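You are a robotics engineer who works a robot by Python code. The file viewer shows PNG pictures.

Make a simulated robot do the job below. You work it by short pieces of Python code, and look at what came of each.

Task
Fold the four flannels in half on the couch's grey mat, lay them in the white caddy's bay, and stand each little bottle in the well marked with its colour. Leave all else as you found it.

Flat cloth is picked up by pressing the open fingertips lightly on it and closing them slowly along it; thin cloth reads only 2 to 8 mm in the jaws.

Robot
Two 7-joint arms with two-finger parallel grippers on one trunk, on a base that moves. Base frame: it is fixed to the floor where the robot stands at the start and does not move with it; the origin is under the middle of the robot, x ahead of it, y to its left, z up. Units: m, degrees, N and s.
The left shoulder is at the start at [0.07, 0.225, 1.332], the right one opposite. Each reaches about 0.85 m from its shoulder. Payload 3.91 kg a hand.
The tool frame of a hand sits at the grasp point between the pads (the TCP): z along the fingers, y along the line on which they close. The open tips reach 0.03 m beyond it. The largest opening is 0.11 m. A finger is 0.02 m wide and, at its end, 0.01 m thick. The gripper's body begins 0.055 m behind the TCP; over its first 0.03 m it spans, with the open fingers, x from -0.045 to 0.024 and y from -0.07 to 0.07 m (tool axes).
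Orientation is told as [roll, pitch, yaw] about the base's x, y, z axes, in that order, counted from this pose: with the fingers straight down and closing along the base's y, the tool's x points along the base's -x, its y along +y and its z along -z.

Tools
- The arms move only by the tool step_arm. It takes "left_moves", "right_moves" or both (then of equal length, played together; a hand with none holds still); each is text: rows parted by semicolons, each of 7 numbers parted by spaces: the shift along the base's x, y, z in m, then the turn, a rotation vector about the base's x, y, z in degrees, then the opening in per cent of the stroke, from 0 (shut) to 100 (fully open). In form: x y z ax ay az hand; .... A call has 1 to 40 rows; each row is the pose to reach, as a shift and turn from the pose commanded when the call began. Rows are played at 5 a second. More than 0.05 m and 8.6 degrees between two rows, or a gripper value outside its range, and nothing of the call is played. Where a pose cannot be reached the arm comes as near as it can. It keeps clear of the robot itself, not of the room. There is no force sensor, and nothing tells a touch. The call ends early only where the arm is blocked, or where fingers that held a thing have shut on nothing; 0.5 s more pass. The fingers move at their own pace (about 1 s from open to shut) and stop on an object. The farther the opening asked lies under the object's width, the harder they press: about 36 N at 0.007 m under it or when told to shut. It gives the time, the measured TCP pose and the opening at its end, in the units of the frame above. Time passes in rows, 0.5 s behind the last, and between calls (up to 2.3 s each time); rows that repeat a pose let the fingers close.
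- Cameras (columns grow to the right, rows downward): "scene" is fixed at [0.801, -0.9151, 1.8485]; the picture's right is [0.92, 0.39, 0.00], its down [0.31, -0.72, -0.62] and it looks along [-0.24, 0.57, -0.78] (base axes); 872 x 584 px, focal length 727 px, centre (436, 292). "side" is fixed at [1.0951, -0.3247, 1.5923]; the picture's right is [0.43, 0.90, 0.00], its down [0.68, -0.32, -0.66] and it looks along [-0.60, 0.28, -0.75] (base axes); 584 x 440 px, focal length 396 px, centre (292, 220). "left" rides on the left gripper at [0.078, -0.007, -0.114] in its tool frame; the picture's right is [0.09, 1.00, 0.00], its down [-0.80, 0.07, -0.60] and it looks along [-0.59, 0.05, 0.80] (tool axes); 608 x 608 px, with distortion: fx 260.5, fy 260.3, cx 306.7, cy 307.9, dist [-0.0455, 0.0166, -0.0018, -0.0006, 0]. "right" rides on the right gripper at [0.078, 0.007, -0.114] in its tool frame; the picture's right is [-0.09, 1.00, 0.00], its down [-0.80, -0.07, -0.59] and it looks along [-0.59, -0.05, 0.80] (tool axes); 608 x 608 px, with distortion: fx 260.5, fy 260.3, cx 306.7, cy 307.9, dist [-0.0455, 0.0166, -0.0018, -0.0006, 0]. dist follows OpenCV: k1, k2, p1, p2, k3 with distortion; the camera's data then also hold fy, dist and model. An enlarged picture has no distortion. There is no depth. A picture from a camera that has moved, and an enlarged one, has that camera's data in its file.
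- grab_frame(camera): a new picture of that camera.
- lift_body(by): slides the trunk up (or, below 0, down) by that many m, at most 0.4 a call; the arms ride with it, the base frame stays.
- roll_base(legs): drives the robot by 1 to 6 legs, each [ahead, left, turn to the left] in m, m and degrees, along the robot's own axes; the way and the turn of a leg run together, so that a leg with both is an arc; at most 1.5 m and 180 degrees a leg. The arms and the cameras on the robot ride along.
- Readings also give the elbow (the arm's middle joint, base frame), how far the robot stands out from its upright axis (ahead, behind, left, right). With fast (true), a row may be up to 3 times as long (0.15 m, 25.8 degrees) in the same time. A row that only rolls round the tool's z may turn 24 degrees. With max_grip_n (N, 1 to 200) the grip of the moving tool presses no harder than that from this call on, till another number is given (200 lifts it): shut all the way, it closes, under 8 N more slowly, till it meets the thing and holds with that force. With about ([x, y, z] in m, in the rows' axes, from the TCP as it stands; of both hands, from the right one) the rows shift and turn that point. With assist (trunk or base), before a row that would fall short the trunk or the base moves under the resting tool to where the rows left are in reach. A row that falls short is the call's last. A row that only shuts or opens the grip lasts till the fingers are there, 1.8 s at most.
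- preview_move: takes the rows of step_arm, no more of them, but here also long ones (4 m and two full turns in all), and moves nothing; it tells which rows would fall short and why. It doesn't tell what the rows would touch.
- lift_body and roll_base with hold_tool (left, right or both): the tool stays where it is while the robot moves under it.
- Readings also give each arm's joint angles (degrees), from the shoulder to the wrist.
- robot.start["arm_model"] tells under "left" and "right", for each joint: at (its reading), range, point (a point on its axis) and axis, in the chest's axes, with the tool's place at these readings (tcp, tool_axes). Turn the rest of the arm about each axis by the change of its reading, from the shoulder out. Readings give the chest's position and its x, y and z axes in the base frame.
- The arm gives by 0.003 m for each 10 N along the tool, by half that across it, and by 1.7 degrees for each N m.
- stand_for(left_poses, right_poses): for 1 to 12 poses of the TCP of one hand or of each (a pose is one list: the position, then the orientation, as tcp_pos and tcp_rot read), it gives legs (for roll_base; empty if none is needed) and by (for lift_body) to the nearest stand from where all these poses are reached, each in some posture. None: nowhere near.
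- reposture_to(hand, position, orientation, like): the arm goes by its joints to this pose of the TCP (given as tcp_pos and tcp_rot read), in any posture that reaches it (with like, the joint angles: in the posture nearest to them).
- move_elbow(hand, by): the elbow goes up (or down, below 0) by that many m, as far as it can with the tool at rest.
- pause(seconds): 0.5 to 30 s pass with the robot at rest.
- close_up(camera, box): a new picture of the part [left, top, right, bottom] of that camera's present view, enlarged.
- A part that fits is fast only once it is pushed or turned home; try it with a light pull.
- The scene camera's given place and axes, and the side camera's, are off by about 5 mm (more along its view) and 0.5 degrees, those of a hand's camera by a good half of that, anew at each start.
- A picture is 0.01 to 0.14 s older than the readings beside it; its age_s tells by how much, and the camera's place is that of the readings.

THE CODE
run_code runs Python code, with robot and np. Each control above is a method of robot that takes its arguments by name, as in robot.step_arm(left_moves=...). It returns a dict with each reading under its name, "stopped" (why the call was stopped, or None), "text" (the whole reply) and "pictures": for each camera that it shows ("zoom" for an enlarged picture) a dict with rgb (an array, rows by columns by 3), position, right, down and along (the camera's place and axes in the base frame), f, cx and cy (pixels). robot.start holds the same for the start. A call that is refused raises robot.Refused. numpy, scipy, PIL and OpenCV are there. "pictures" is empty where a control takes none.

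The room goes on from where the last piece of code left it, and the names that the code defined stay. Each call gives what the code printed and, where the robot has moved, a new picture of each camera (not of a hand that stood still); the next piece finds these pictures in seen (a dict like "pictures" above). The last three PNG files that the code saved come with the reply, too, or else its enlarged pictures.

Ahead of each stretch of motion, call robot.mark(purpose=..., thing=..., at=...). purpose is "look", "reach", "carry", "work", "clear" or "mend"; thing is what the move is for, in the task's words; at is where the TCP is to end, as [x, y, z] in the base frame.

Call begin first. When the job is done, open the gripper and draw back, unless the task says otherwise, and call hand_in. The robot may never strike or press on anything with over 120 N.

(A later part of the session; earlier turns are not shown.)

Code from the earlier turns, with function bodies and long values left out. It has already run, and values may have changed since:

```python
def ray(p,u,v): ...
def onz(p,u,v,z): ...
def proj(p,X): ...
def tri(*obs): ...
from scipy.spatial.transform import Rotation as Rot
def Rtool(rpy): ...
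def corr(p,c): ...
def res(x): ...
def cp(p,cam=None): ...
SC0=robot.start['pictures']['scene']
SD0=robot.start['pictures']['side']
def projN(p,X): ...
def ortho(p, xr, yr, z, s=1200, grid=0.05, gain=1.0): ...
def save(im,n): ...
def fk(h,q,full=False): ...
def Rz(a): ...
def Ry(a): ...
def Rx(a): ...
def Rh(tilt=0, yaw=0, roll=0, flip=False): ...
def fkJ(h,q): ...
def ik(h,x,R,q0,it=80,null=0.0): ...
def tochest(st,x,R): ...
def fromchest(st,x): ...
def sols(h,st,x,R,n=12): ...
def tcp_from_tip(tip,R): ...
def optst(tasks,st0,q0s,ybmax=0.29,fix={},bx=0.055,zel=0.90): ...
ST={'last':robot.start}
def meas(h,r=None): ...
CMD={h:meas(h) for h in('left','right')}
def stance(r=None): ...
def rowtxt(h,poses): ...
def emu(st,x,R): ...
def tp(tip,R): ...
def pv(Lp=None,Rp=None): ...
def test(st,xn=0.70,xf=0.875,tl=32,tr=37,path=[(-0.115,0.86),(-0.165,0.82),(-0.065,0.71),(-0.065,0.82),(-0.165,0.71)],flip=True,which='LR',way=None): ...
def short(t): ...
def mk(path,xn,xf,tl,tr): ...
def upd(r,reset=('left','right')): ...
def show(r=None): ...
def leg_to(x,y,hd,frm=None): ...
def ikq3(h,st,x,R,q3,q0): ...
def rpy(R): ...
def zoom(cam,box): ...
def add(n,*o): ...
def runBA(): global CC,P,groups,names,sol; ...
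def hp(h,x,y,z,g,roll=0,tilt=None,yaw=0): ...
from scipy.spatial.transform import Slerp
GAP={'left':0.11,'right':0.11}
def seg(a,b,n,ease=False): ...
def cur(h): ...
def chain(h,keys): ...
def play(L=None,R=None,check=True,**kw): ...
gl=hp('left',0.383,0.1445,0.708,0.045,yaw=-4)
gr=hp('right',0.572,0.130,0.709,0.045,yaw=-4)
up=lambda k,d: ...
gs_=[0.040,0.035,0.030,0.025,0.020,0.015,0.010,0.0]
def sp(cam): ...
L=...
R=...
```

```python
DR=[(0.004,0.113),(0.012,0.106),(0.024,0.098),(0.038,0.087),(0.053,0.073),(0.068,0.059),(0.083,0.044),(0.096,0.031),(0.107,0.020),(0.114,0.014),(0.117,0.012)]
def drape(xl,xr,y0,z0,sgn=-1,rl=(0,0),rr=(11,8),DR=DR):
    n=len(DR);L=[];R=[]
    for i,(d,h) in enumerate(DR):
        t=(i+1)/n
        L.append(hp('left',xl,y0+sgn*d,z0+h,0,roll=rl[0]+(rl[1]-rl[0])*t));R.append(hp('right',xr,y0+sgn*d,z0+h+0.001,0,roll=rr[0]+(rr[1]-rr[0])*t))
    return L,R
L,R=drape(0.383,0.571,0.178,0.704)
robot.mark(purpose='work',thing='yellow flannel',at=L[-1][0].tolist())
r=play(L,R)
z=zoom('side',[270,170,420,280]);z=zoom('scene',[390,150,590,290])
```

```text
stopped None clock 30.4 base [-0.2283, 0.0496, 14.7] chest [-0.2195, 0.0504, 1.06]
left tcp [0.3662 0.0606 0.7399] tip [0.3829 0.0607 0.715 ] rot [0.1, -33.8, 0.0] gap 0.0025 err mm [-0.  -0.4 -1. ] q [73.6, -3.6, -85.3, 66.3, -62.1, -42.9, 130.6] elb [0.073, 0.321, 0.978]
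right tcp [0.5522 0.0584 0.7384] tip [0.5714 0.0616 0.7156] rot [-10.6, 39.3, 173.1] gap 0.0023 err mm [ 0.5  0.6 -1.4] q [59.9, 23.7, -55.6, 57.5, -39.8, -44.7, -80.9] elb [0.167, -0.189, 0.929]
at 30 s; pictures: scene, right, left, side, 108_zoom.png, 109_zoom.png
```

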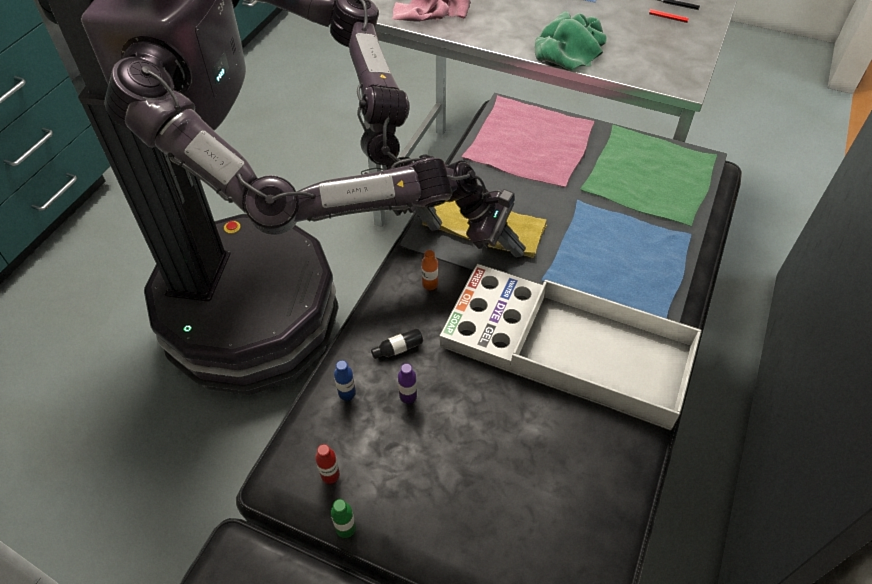

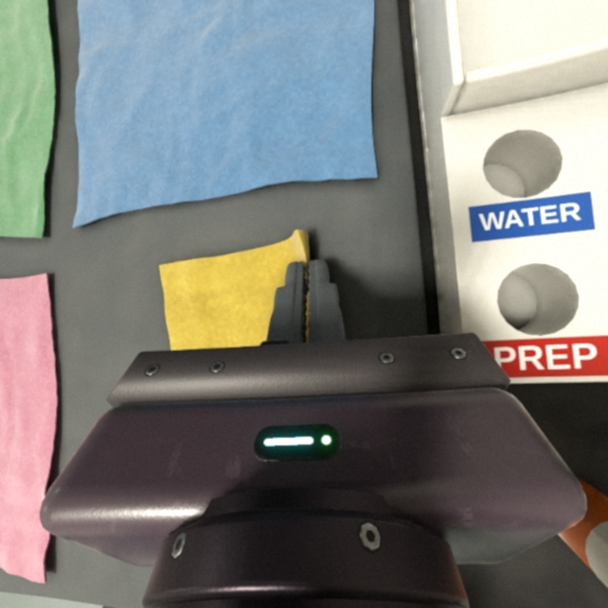

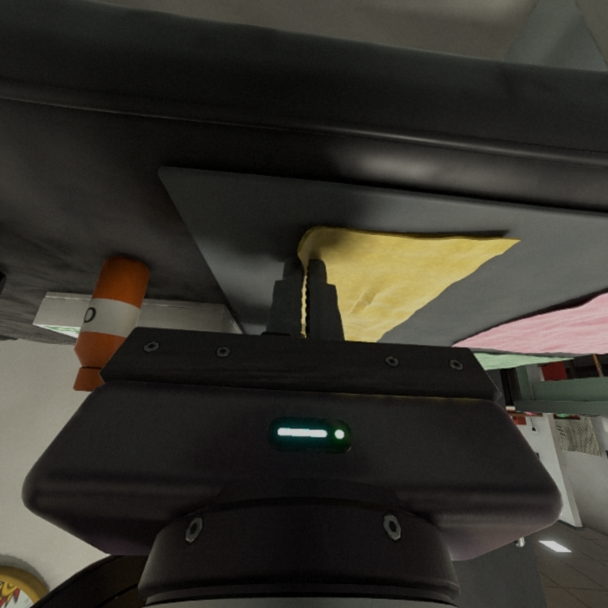

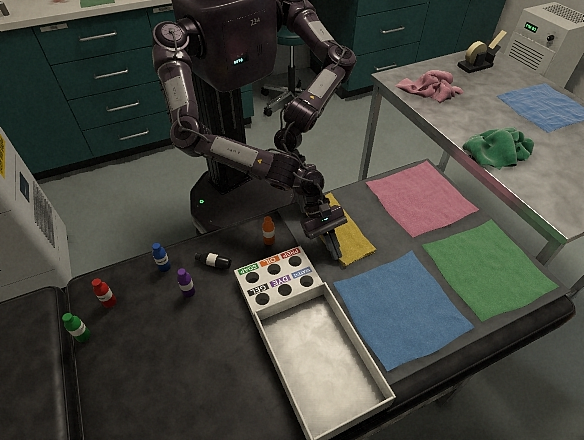

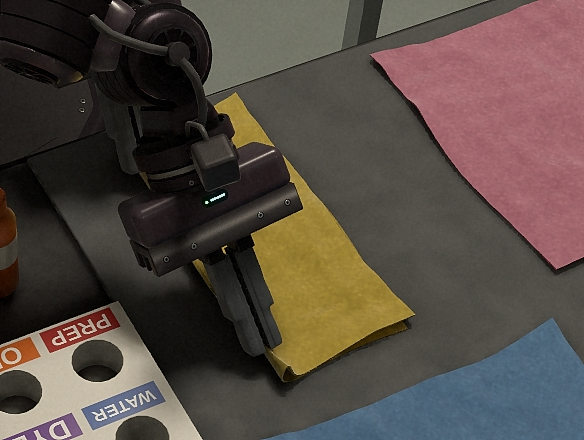

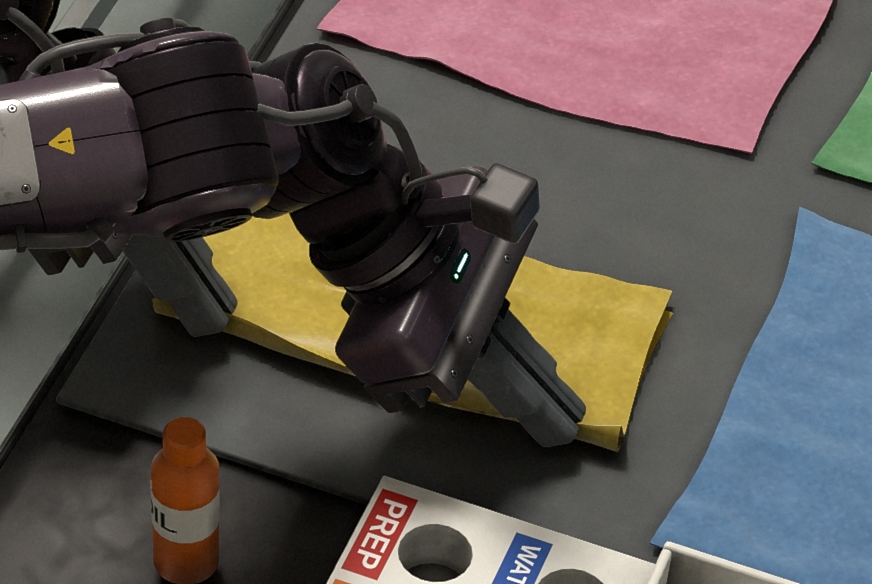

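```python
def release(xl,xr,y,z,sgn=-1,rl=0,rr=8,g=0.03):
    L=[hp('left',xl,y+sgn*0.002,z,g,roll=rl),hp('left',xl,y+sgn*0.006,z+0.001,g,roll=rl),hp('left',xl,y+sgn*0.012,z+0.003,g,roll=rl),hp('left',xl,y+sgn*0.018,z+0.010,g,roll=rl),hp('left',xl,y+sgn*0.018,z+0.03,g,roll=rl)]
    R=[hp('right',xr,y+sgn*0.002,z+0.001,g,roll=rr),hp('right',xr,y+sgn*0.006,z+0.002,g,roll=rr),hp('right',xr,y+sgn*0.012,z+0.004,g,roll=rr),hp('right',xr,y+sgn*0.018,z+0.011,g,roll=rr),hp('right',xr,y+sgn*0.018,z+0.031,g,roll=rr)]
    return L,R
L,R=release(0.383,0.571,0.061,0.716)
hl=hp('left',0.383,0.165,0.775,0.045);hr=hp('right',0.568,0.165,0.775,0.045)
L+=seg(L[-1],hp('left',0.383,0.065,0.768,0.04),1);R+=seg(R[-1],hp('right',0.571,0.065,0.768,0.04,roll=6),1)
L+=seg(L[-1],hl,3);R+=seg(R[-1],hr,3)
robot.mark(purpose='clear',thing='yellow flannel',at=hl[0].tolist())
r=play(L,R)
z=zoom('side',[270,170,420,280]);z=zoom('scene',[390,150,590,290])
```

```text
stopped None clock 32.8 base [-0.2283, 0.0495, 14.7] chest [-0.2193, 0.0507, 1.0607]
left tcp [0.3664 0.1646 0.7986] tip [0.383  0.1646 0.7736] rot [0.0, -33.7, -0.1] gap 0.0455 err mm [ 0.2 -0.4 -1.3] q [77.7, 13.4, -79.2, 80.8, -70.1, -38.3, 130.6] elb [0.054, 0.408, 1.001]
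right tcp [0.5495 0.1648 0.7977] tip [0.5688 0.1648 0.7747] rot [-0.1, 40.0, 179.8] gap 0.0454 err mm [ 0.8 -0.2 -0.3] q [72.1, 3.6, -57.7, 38.2, -42.5, -54.8, -82.8] elb [0.18, -0.079, 0.978]
at 33 s; pictures: scene, right, left, side, 113_zoom.png, 114_zoom.png
```

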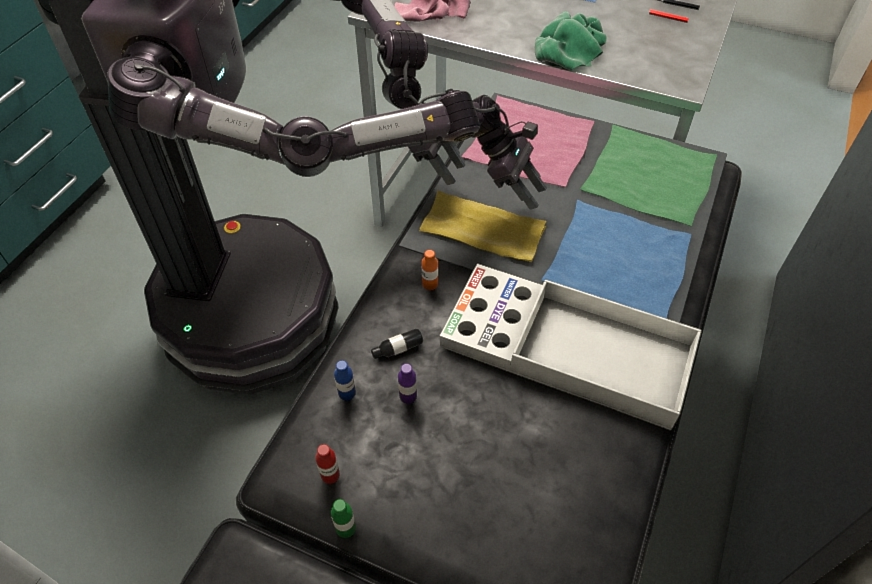

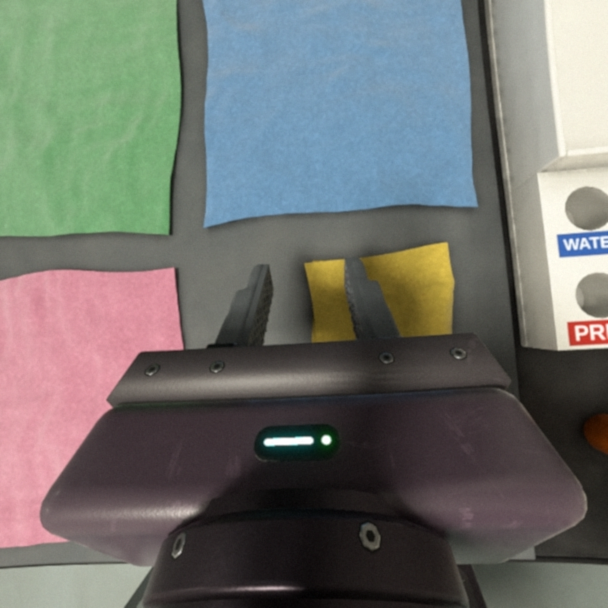

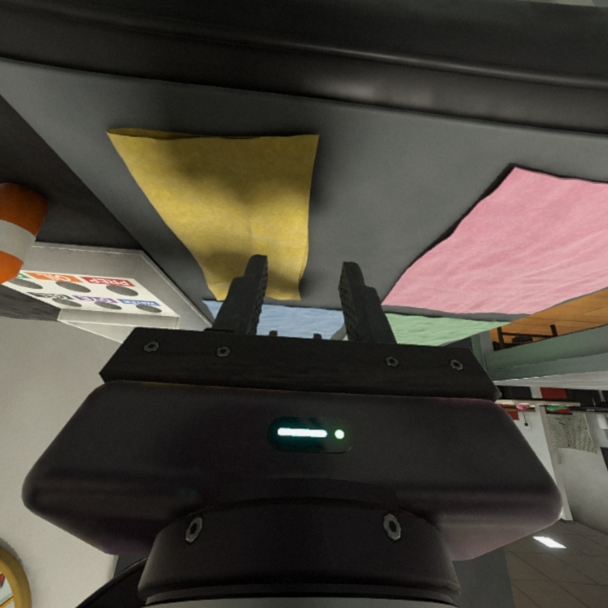

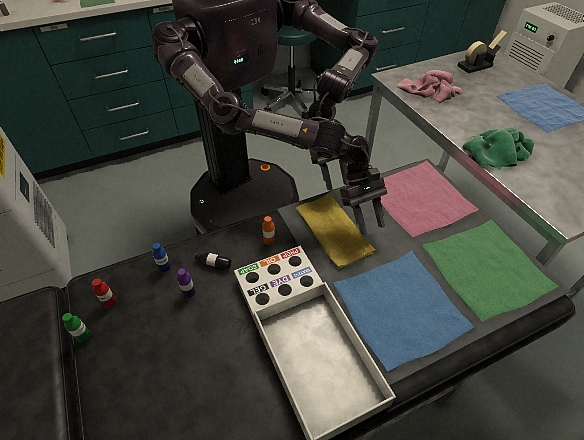

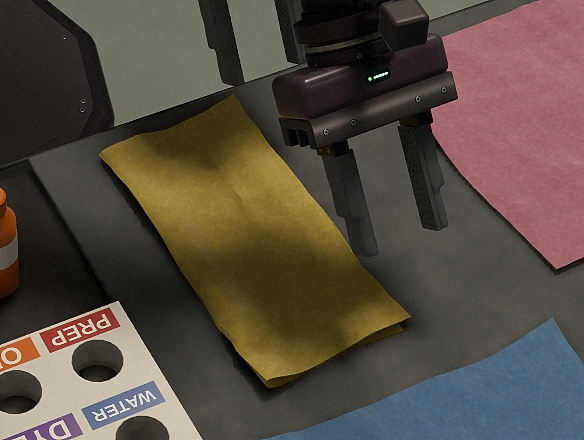

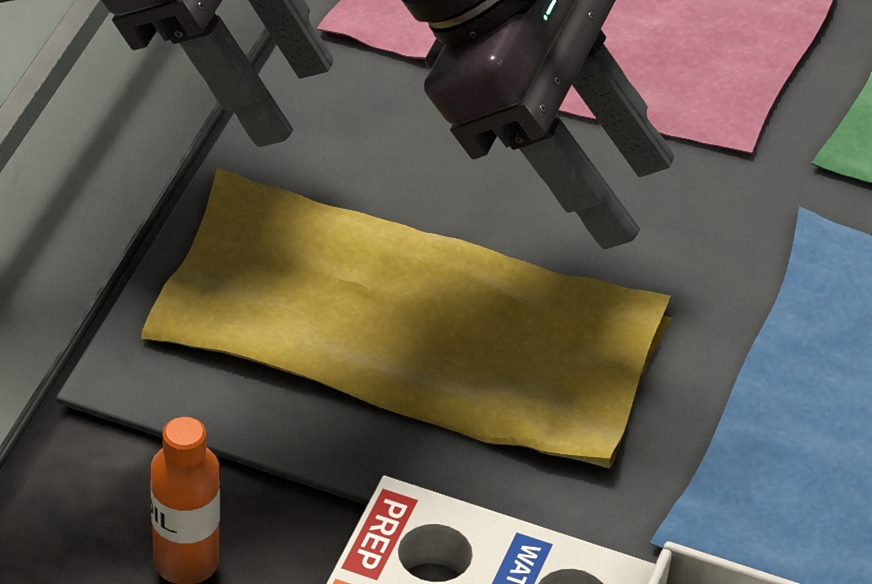

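```python
def goto(x,y,hd=15):
    c=ST['last']['chest position'];b=ST['last']['robot x, y, heading']
    r=upd(robot.roll_base(legs=[leg_to(x,y,hd)]));show();return r
robot.mark(purpose='reach',thing='pink flannel',at=hp('left',0.383,0.417,0.775,0)[0].tolist())
r=goto(-0.228,0.30,14.7)
save(ortho(sp('right'),(0.3,0.95),(0.2,0.62),0.707,gain=1.0),'a.png')
```

```text
stopped None clock 35.1 base [-0.2253, 0.3041, 14.6] chest [-0.2184, 0.3032, 1.0607]
left tcp [0.3675 0.4159 0.7986] tip [0.3841 0.4159 0.7736] rot [0.0, -33.7, -0.1] gap 0.0455 err mm [0. 0. 0.] q [77.7, 13.3, -79.1, 80.8, -70.2, -38.3, 130.7] elb [0.056, 0.658, 1.001]
right tcp [0.5508 0.4163 0.7972] tip [0.5701 0.4162 0.7742] rot [0.0, 40.0, 179.8] gap 0.0454 err mm [0. 0. 0.] q [72.1, 3.5, -57.8, 38.0, -42.4, -54.6, -83.0] elb [0.181, 0.173, 0.979]
at 35 s; pictures: scene, right, left, side, a.png
```

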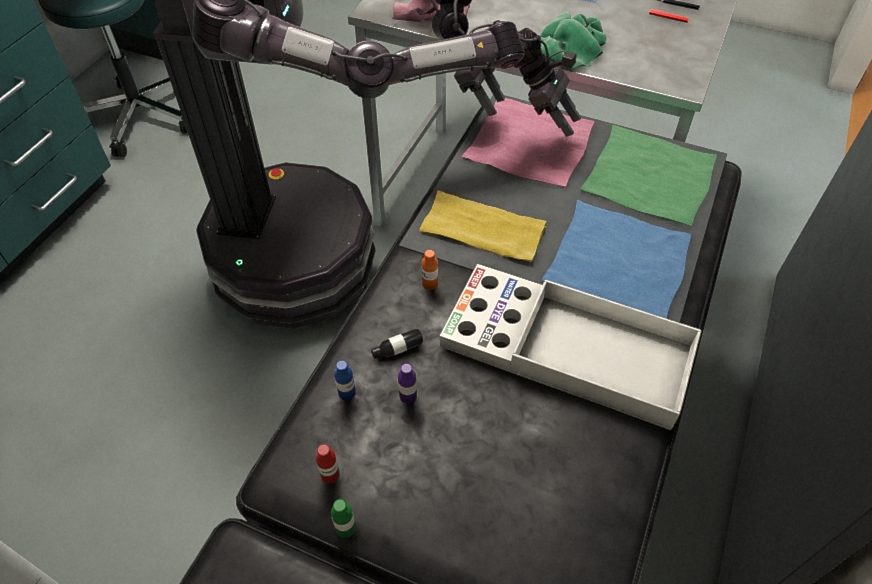

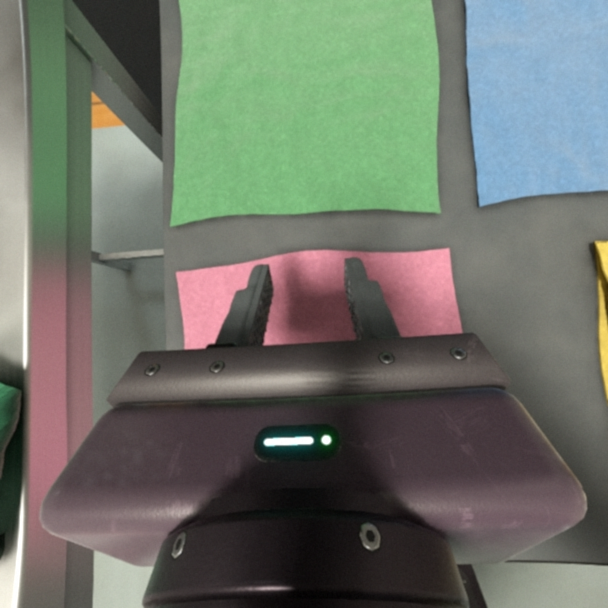

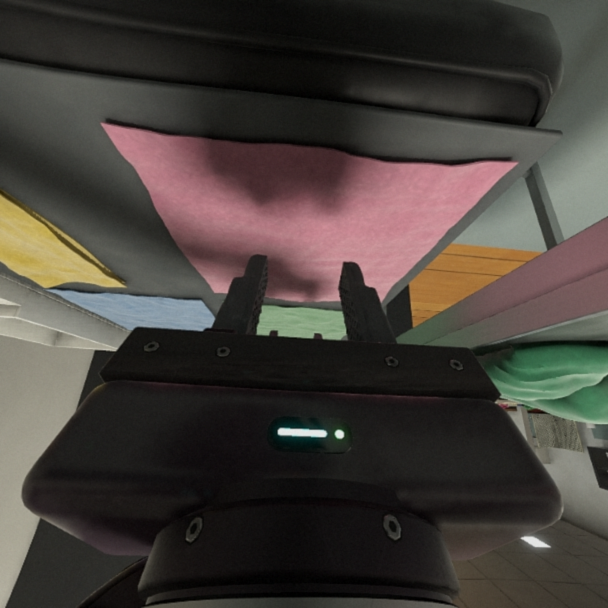

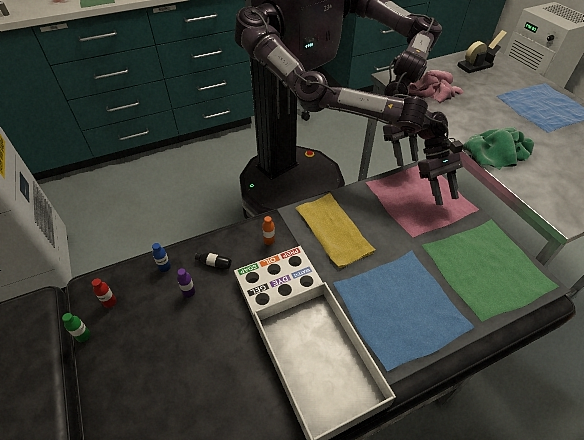

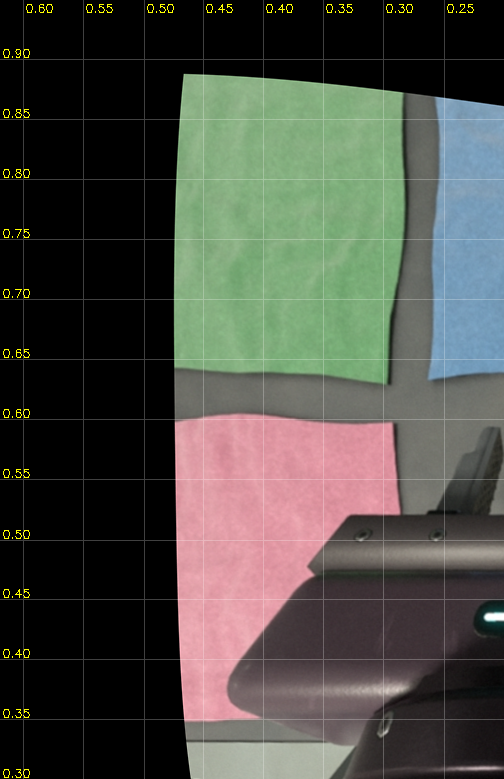

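```python
print([onz(sp('right'),*uv,0.707) for uv in [(176,272),(449,248)]],[onz(sp('left'),*uv,0.707) for uv in [(102,123),(518,162)]])
def pinch(name,xl,yl,xr,yr,yaw=0,zl=0.708,zr=0.709):
    gl=hp('left',xl,yl,zl,0.045,yaw=yaw);gr=hp('right',xr,yr,zr,0.045,yaw=yaw)
    robot.mark(purpose='reach',thing=name,at=gl[0].tolist())
    play(chain('left',[(up(gl,0.018),2),(gl,4,True)]),chain('right',[(up(gr,0.018),2),(gr,4,True)]))
    robot.mark(purpose='work',thing=name,at=gl[0].tolist())
    gs_=[0.038,0.031,0.024,0.017,0.010,0.0]
    r=play([(gl[0],gl[1],g) for g in gs_],[(gr[0],gr[1],g) for g in gs_])
    assert min(r['left_finger_gap'],r['right_finger_gap'])>0.0012
def lift(name,xl,yl,xr,yr,y0,yaw=0,ztop=0.826,purpose='work',rr=11):
    f=lambda a,t:a+(y0-a)*t
    L=chain('left',[(hp('left',xl,f(yl,.15),0.745,0,yaw=yaw*.8),3),(hp('left',xl,f(yl,.6),0.795,0,yaw=yaw*.3),3),(hp('left',xl,y0,ztop,0),3)])
    R=chain('right',[(hp('right',xr,f(yr,.15),0.746,0,yaw=yaw*.8,roll=rr*.2),3),(hp('right',xr-.001,f(yr,.6),0.796,0,yaw=yaw*.3,roll=rr*.65),3),(hp('right',xr-.001,y0,ztop+.001,0,roll=rr),3)])
    robot.mark(purpose=purpose,thing=name,at=L[-1][0].tolist())
    return L,R
pinch('pink flannel',0.385,0.417,0.572,0.416)
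L,R=lift('pink flannel',0.385,0.417,0.572,0.416,0.432)
r=play(L,R)
z=zoom('side',[340,120,490,250]);z=zoom('scene',[440,60,640,210])
```

```text
[array([0.5943, 0.5421, 0.707 ]), array([0.5973, 0.2937, 0.707 ])] [array([0.3467, 0.2928, 0.707 ]), array([0.3441, 0.5435, 0.707 ])]
stopped None clock 36.4 base [-0.2252, 0.3043, 14.6] chest [-0.219, 0.303, 1.0608]
left tcp [0.3684 0.4172 0.7346] tip [0.3851 0.4172 0.7097] rot [0.1, -33.8, -0.1] gap 0.0454 err mm [0.2 0.2 1.7] q [72.1, 13.8, -83.7, 78.0, -59.0, -40.4, 123.6] elb [0.047, 0.659, 0.972]
right tcp [0.5532 0.4162 0.734 ] tip [0.5726 0.4162 0.7111] rot [-0.1, 40.2, 179.7] gap 0.0454 err mm [0.5 0.2 2. ] q [69.1, 0.4, -63.3, 29.8, -32.7, -47.7, -86.8] elb [0.171, 0.188, 0.962]
stopped None clock 45.2 base [-0.2252, 0.3042, 14.6] chest [-0.2198, 0.3026, 1.0607]
left tcp [0.3685 0.4162 0.7345] tip [0.3853 0.4161 0.7097] rot [-0.3, -34.1, 0.3] gap 0.0023 err mm [ 0.3 -0.8  1.6] q [71.8, 13.8, -83.5, 78.1, -58.5, -40.6, 123.6] elb [0.047, 0.659, 0.971]
right tcp [0.553  0.4159 0.7339] tip [0.5725 0.4159 0.7111] rot [0.1, 40.5, -179.9] gap 0.002 err mm [ 0.3 -0.1  1.9] q [69.1, 0.4, -63.7, 29.9, -32.5, -47.5, -87.0] elb [0.171, 0.188, 0.962]
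stopped None clock 47.6 base [-0.2253, 0.3042, 14.6] chest [-0.2183, 0.3029, 1.0604]
left tcp [0.3681 0.4317 0.8511] tip [0.3848 0.4317 0.8262] rot [-0.2, -33.9, 0.3] gap 0.0023 err mm [-0.1 -0.3  0.2] q [83.3, 15.2, -76.9, 82.8, -76.5, -33.9, 134.4] elb [0.056, 0.668, 1.031]
right tcp [0.5515 0.427  0.85  ] tip [0.5707 0.4314 0.8274] rot [-14.3, 39.0, 170.9] gap 0.002 err mm [-0.2 -0.6  0.4] q [72.7, 6.8, -50.4, 44.9, -47.6, -52.1, -77.0] elb [0.186, 0.154, 0.984]
at 48 s; pictures: scene, right, left, side, 124_zoom.png, 125_zoom.png
```

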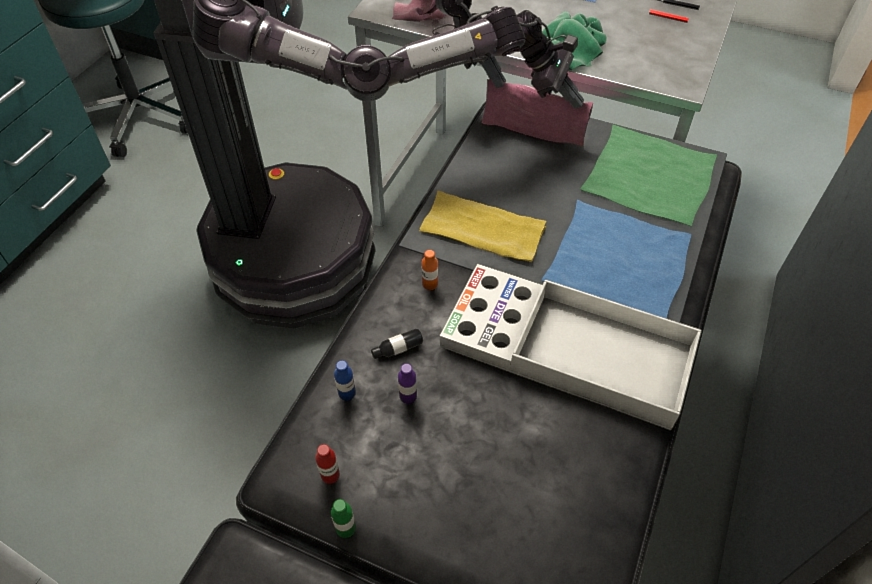

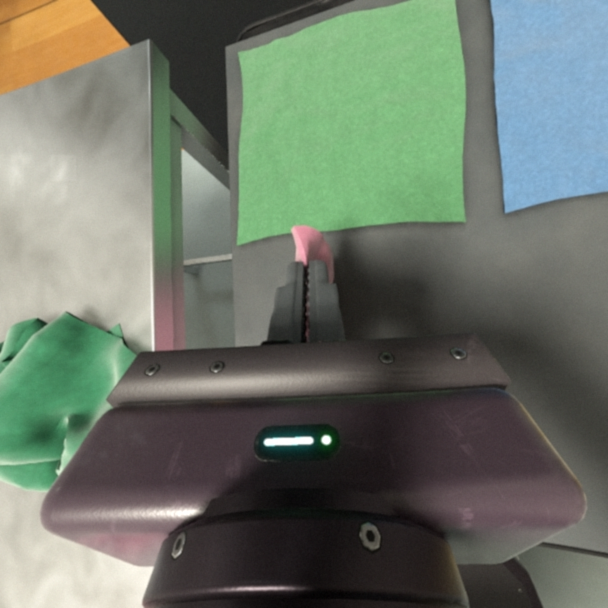

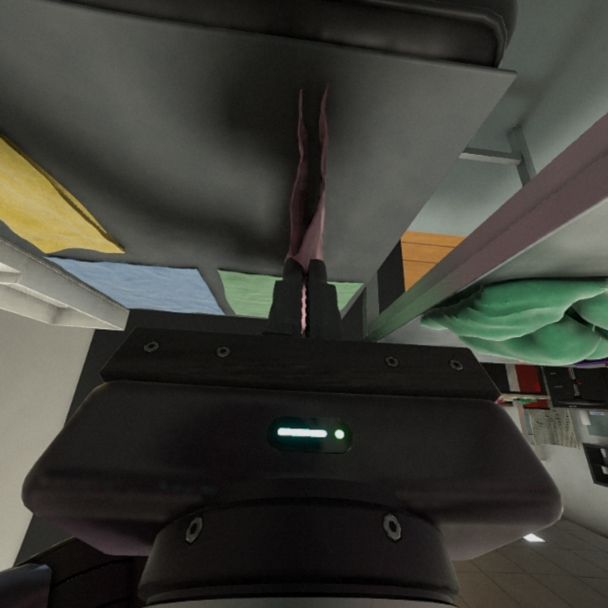

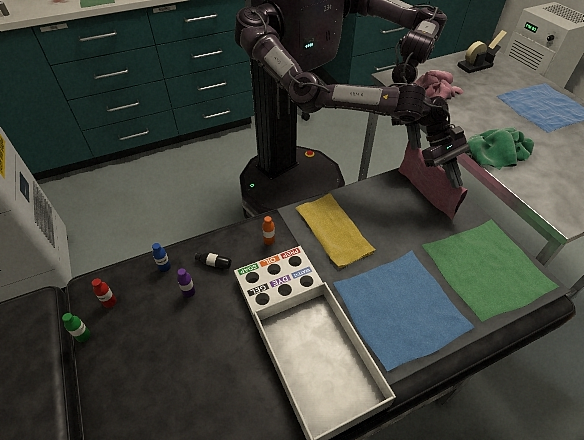

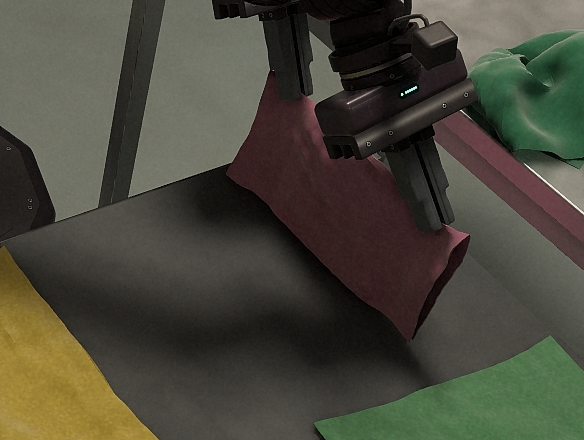

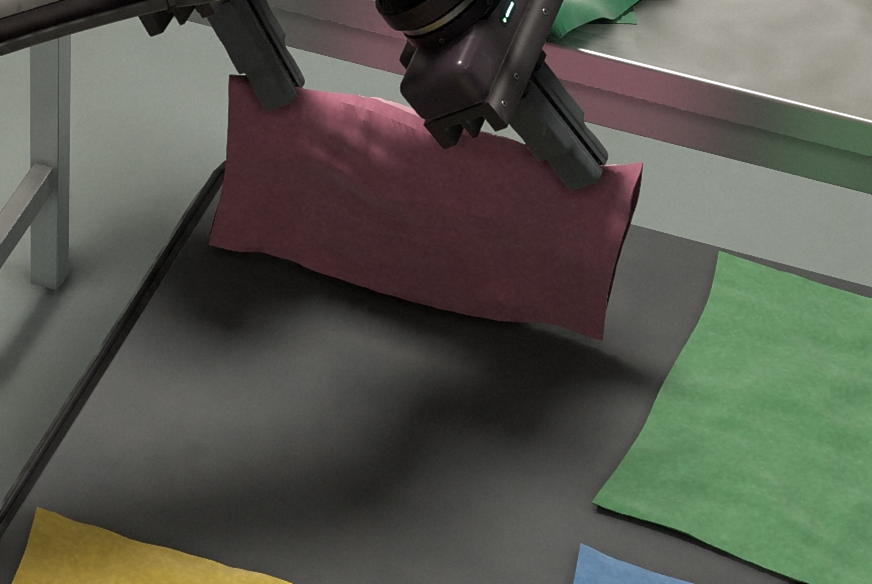

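```python
def fold_down(name,xl,xr,y0,nxt,z0=0.704):
    L,R=drape(xl,xr,y0,z0)
    robot.mark(purpose='work',thing=name,at=L[-1][0].tolist())
    play(L,R)
    ye=y0-0.117
    L,R=release(xl,xr,ye,z0+0.012)
    hl,hr=nxt
    tl=hl[0]+0.03*hl[1][:,2];tr=hr[0]+0.03*hr[1][:,2]
    ym=ye-0.018+0.2*(tl[1]-ye+0.018)
    L+=seg(L[-1],hp('left',xl,ym,0.766,0.04),1);R+=seg(R[-1],hp('right',xr,ym,0.766,0.04,roll=6),1)
    L+=seg(L[-1],hl,3);R+=seg(R[-1],hr,3)
    robot.mark(purpose='clear',thing=name,at=hl[0].tolist())
    return play(L,R)
r=fold_down('pink flannel',0.385,0.571,0.432,(hp('left',0.402,0.422,0.775,0.045),hp('right',0.575,0.414,0.775,0.045)))
print('rag',tri((cp(SC0),572,28),(cp(SD0),497,140)),tri((cp(SC0),566,69),(cp(SD0),487,166)))
z=zoom('side',[340,140,490,250])
```

```text
stopped None clock 51.0 base [-0.2252, 0.3042, 14.6] chest [-0.2184, 0.3017, 1.0611]
left tcp [0.3685 0.3145 0.7411] tip [0.3852 0.3145 0.7162] rot [-0.1, -33.9, 0.2] gap 0.0023 err mm [ 0.3 -0.5  0.2] q [74.9, -3.2, -87.0, 66.7, -61.7, -41.4, 132.1] elb [0.075, 0.574, 0.984]
right tcp [0.551  0.3101 0.7398] tip [0.5704 0.3135 0.7171] rot [-10.8, 39.7, 173.2] gap 0.002 err mm [-0.7 -1.7  0. ] q [60.5, 24.4, -57.6, 58.5, -39.8, -43.9, -79.1] elb [0.169, 0.059, 0.933]
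stopped None clock 54.4 base [-0.2252, 0.3042, 14.6] chest [-0.2183, 0.3029, 1.0605]
left tcp [0.3853 0.4218 0.8003] tip [0.4022 0.4219 0.7755] rot [0.2, -34.2, -0.1] gap 0.0432 err mm [ 0.1 -0.2  0.4] q [79.3, 12.6, -80.8, 77.0, -67.5, -36.3, 128.1] elb [0.0591, 0.655, 1.009]
right tcp [0.5564 0.4123 0.7982] tip [0.5757 0.4123 0.7752] rot [0.2, 40.0, -179.7] gap 0.0461 err mm [ 0.7 -1.7  0.2] q [72.8, 3.4, -58.0, 36.4, -42.1, -53.4, -84.0] elb [0.181, 0.174, 0.982]
rag (array([0.4843, 0.6445, 0.8655]), [0.0067, 0.0067]) (array([0.4812, 0.6613, 0.7477]), [0.0003, 0.0003])
at 54 s; pictures: scene, right, left, side, 131_zoom.png
```

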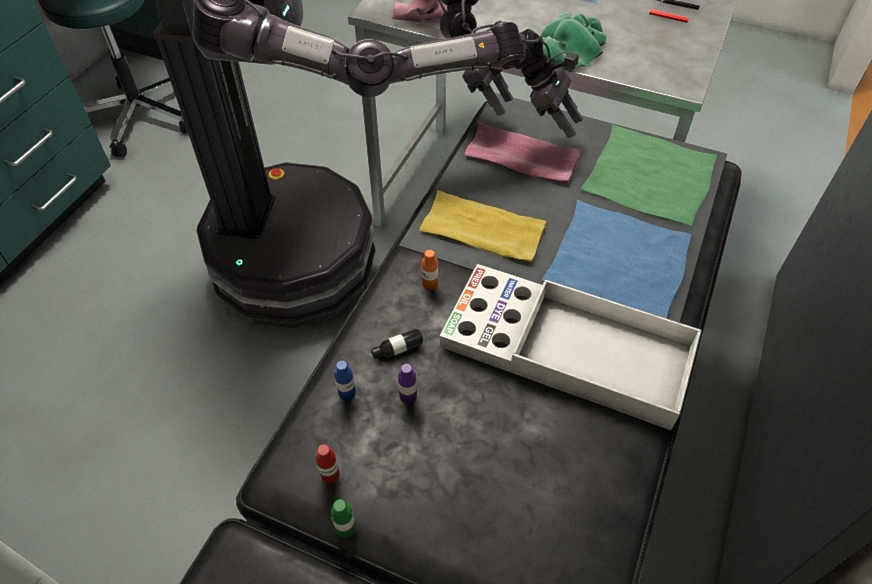

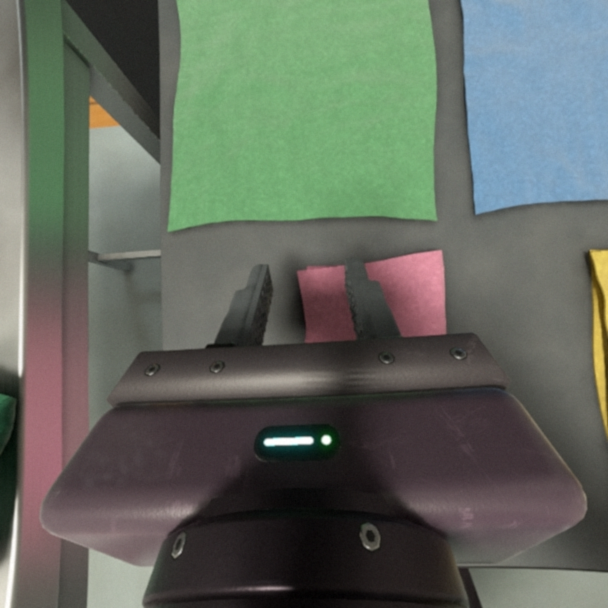

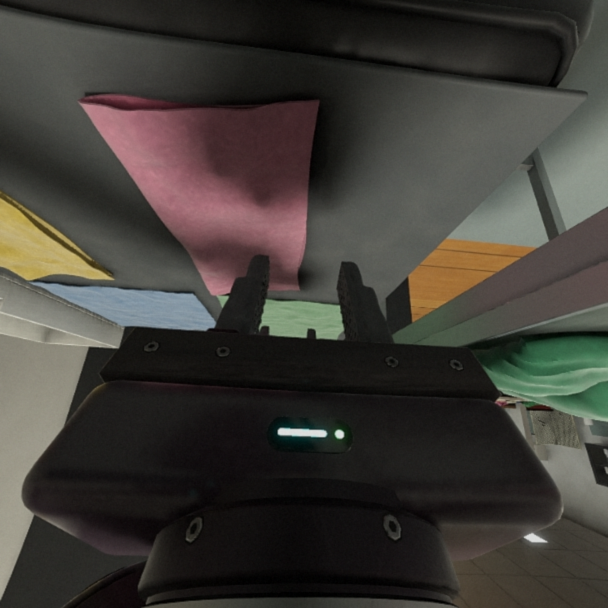

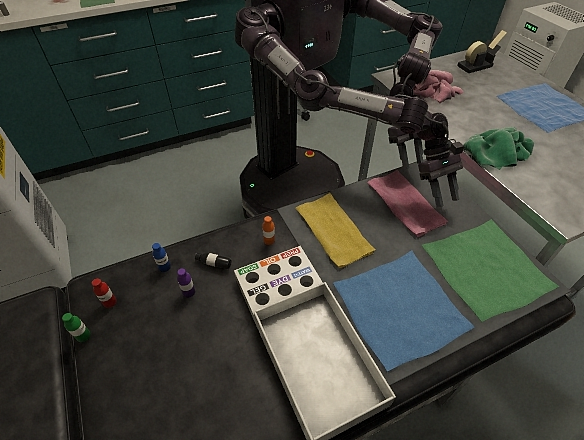

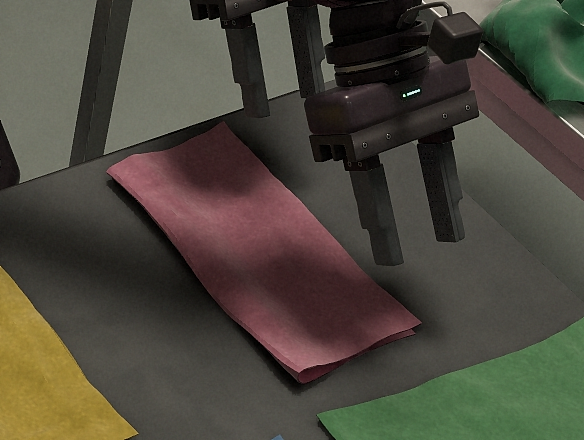

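```python
def gochest(x,y,hd=14.7):
    c=ST['last']['chest position'];b=ST['last']['robot x, y, heading']
    r=upd(robot.roll_base(legs=[leg_to(x,y,hd,frm=[c[0],c[1],b[2]])]));show();return r
robot.mark(purpose='reach',thing='green flannel',at=hp('left',0.675,0.42,0.775,0)[0].tolist())
r=gochest(0.052,0.300,14.6)
```

```text
stopped None clock 57.2 base [0.0428, 0.2977, 14.4] chest [0.0497, 0.2994, 1.0605]
left tcp [0.6533 0.4184 0.7999] tip [0.6702 0.4185 0.7751] rot [0.2, -34.2, -0.1] gap 0.0432 err mm [0. 0. 0.] q [79.3, 12.6, -80.8, 77.0, -67.4, -36.2, 128.1] elb [0.327, 0.651, 1.009]
right tcp [0.8237 0.4088 0.797 ] tip [0.843  0.4088 0.774 ] rot [0.2, 40.0, -179.7] gap 0.0461 err mm [0. 0. 0.] q [72.6, 3.4, -58.0, 36.6, -42.2, -53.4, -83.9] elb [0.449, 0.17, 0.981]
at 57 s; pictures: scene, right, left, side
```

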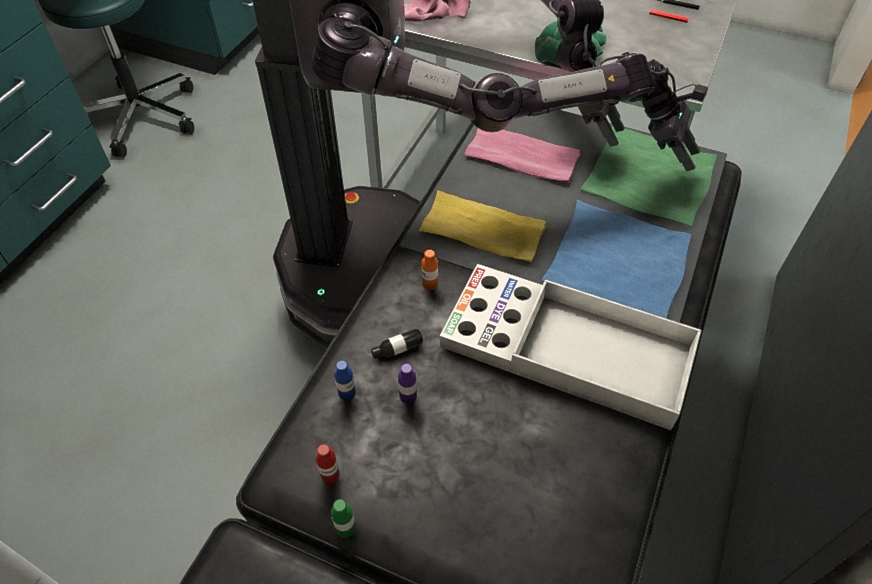

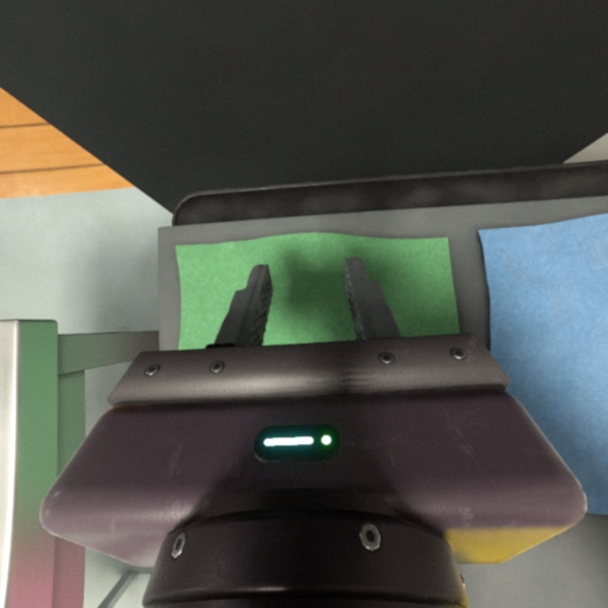

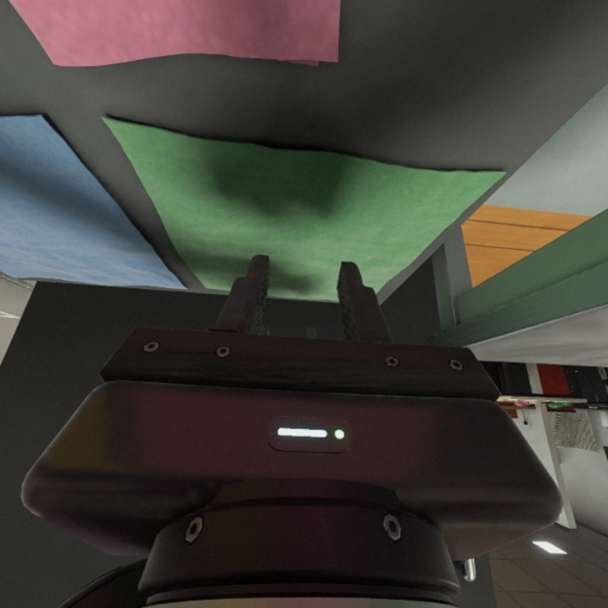

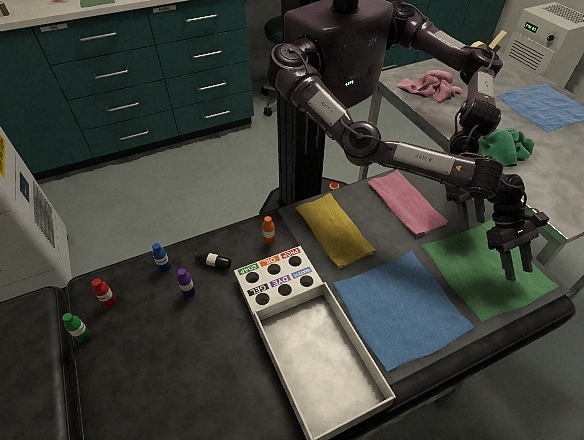

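```python
print([onz(sp('right'),*uv,0.707) for uv in [(175,245),(448,237)]],[onz(sp('left'),*uv,0.707) for uv in [(101,117),(506,171)]])
pinch('green flannel',0.674,0.4205,0.850,0.408,yaw=-3)
L,R=lift('green flannel',0.674,0.4205,0.850,0.408,0.428,yaw=-3)
r=play(L,R)
z=zoom('side',[400,160,570,320]);z=zoom('scene',[550,70,750,220])
```

```text
[array([0.8918, 0.5347, 0.707 ]), array([0.8809, 0.2862, 0.707 ])] [array([0.6306, 0.2967, 0.707 ]), array([0.6385, 0.5456, 0.707 ])]
stopped None clock 59.3 base [0.0429, 0.2977, 14.5] chest [0.0484, 0.2994, 1.0606]
left tcp [0.6573 0.4218 0.7346] tip [0.6741 0.4209 0.7098] rot [0.0, -34.1, -2.9] gap 0.0432 err mm [0.1 0.4 1.7] q [73.7, 13.6, -85.2, 73.7, -55.1, -35.4, 117.6] elb [0.318, 0.654, 0.979]
right tcp [0.8318 0.411  0.7339] tip [0.8511 0.41   0.711 ] rot [0.2, 40.2, 177.3] gap 0.0421 err mm [1.1 2.  1.9] q [71.4, -5.0, -61.7, 18.7, -28.8, -45.9, -90.7] elb [0.433, 0.212, 0.975]
stopped None clock 68.4 base [0.0429, 0.2976, 14.5] chest [0.0482, 0.2994, 1.0606]
left tcp [0.6567 0.4208 0.7345] tip [0.6737 0.4199 0.7098] rot [-0.2, -34.5, -2.8] gap 0.0023 err mm [-0.5 -0.6  1.6] q [73.5, 13.7, -85.2, 74.1, -54.6, -35.8, 117.6] elb [0.317, 0.655, 0.978]
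right tcp [0.8313 0.4109 0.7339] tip [0.8507 0.41   0.7111] rot [0.1, 40.4, 177.5] gap 0.0023 err mm [0.6 1.9 1.9] q [71.3, -4.6, -62.3, 19.6, -29.1, -45.8, -90.0] elb [0.433, 0.21, 0.974]
stopped None clock 70.7 base [0.0429, 0.2976, 14.4] chest [0.0496, 0.2992, 1.0612]
left tcp [0.6573 0.4279 0.8515] tip [0.6741 0.4278 0.8267] rot [-0.1, -34.1, 0.0] gap 0.0023 err mm [ 0.1 -0.1  0.6] q [83.7, 13.0, -77.0, 77.0, -73.9, -33.2, 129.9] elb [0.329, 0.655, 1.033]
right tcp [0.83   0.4232 0.8503] tip [0.8492 0.4275 0.8277] rot [-14.0, 39.0, 170.9] gap 0.0023 err mm [ 0.3 -0.4  0.7] q [74.7, 5.2, -51.6, 39.8, -46.0, -49.9, -78.8] elb [0.454, 0.16, 0.994]
at 71 s; pictures: scene, right, left, side, 141_zoom.png, 142_zoom.png
```

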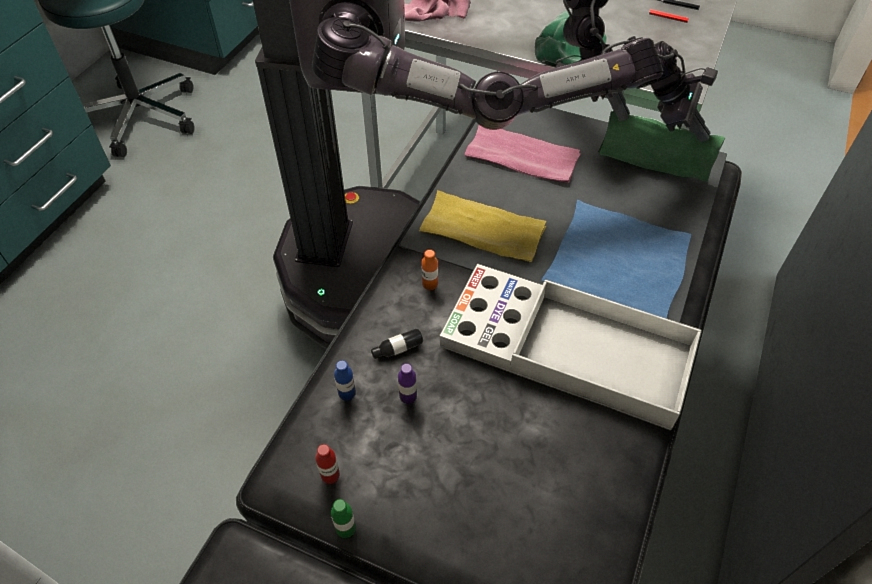

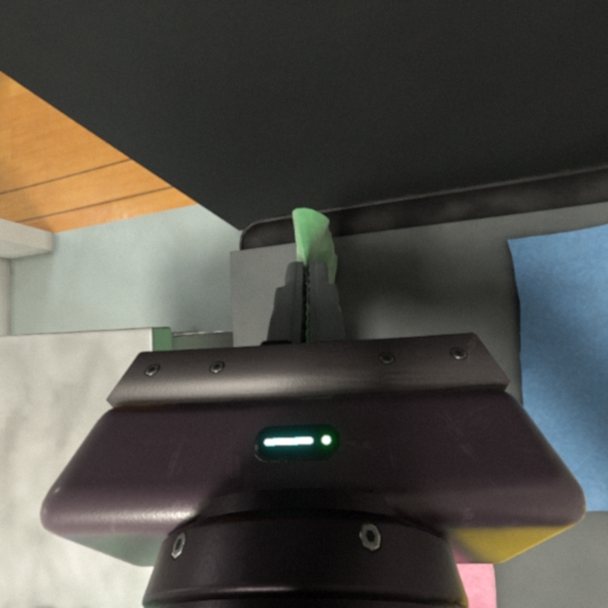

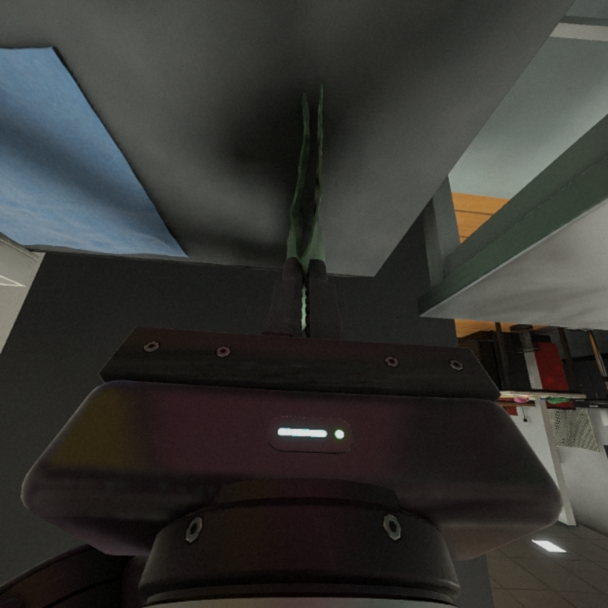

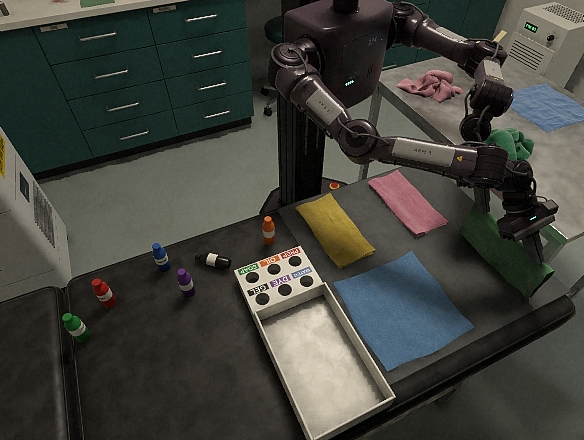

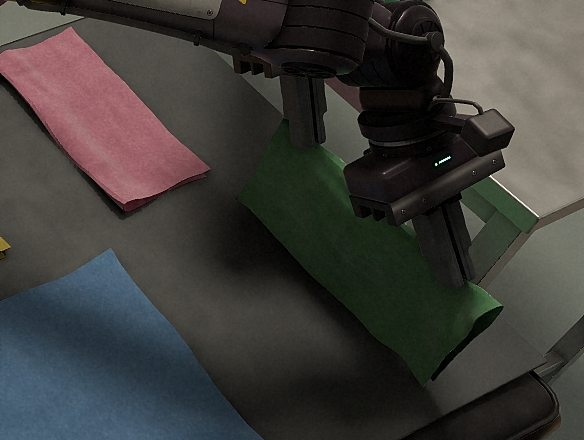

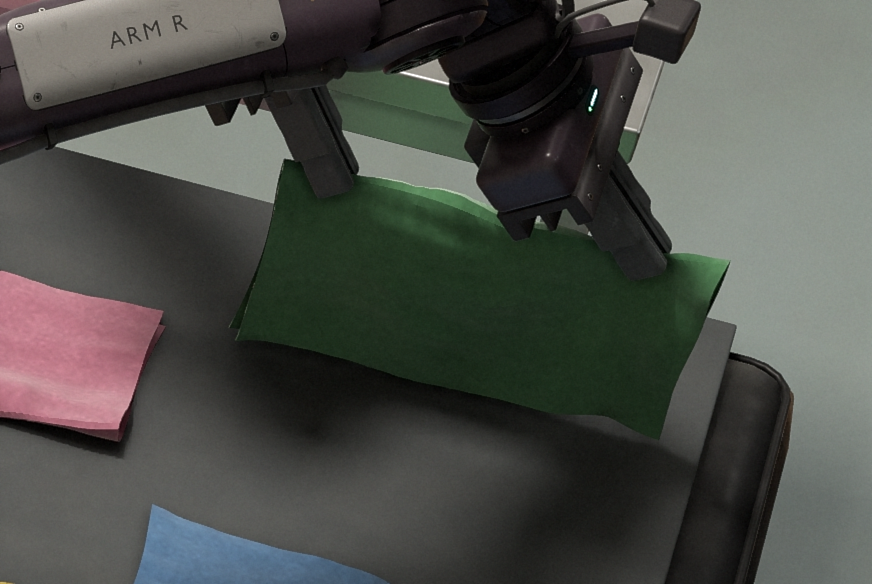

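```python
r=fold_down('green flannel',0.674,0.849,0.428,(hp('left',0.672,0.380,0.775,0.045),hp('right',0.846,0.377,0.775,0.045)))
z=zoom('side',[400,190,570,320])
robot.mark(purpose='reach',thing='blue flannel',at=hp('left',0.672,0.137,0.775,0)[0].tolist())
r=gochest(0.050,0.056,14.5)
```

```text
stopped None clock 74.5 base [0.0429, 0.2976, 14.4] chest [0.0496, 0.2982, 1.0596]
left tcp [0.6573 0.3103 0.7413] tip [0.6741 0.3103 0.7165] rot [0.0, -34.1, 0.0] gap 0.0023 err mm [ 0.1 -0.7  0.4] q [75.5, -5.4, -86.8, 60.7, -59.3, -39.3, 127.7] elb [0.346, 0.559, 0.986]
right tcp [0.8287 0.3077 0.7405] tip [0.8481 0.311  0.7178] rot [-10.8, 39.7, 173.0] gap 0.0023 err mm [-1.  -0.1  0.7] q [62.2, 22.9, -58.3, 54.8, -39.5, -42.6, -79.8] elb [0.44, 0.064, 0.937]
stopped None clock 76.9 base [0.0429, 0.2976, 14.4] chest [0.0497, 0.2984, 1.0596]
left tcp [0.6549 0.3789 0.8005] tip [0.6716 0.3789 0.7756] rot [0.1, -33.9, -0.2] gap 0.0454 err mm [-0.3 -1.1  0.6] q [79.6, 6.3, -80.7, 72.6, -68.6, -37.3, 129.9] elb [0.338, 0.62, 1.009]
right tcp [0.826  0.3763 0.7988] tip [0.8453 0.3762 0.7759] rot [0.1, 40.1, 180.0] gap 0.0454 err mm [-0.7 -0.7  0.8] q [71.8, 9.3, -58.9, 43.2, -46.4, -52.9, -79.9] elb [0.454, 0.139, 0.976]
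stopped None clock 79.2 base [0.0441, 0.0541, 14.8] chest [0.051, 0.0551, 1.0596]
left tcp [0.6562 0.138  0.8005] tip [0.6729 0.1381 0.7756] rot [0.1, -33.9, 0.0] gap 0.0454 err mm [0. 0. 0.] q [79.6, 6.2, -80.7, 72.5, -68.6, -37.3, 129.9] elb [0.339, 0.378, 1.009]
right tcp [0.8271 0.1357 0.7991] tip [0.8464 0.1358 0.7762] rot [0.0, 40.1, -179.8] gap 0.0454 err mm [0. 0. 0.] q [71.8, 9.4, -58.8, 43.3, -46.4, -52.8, -79.9] elb [0.456, -0.103, 0.976]
at 79 s; pictures: scene, right, left, side, 148_zoom.png
```

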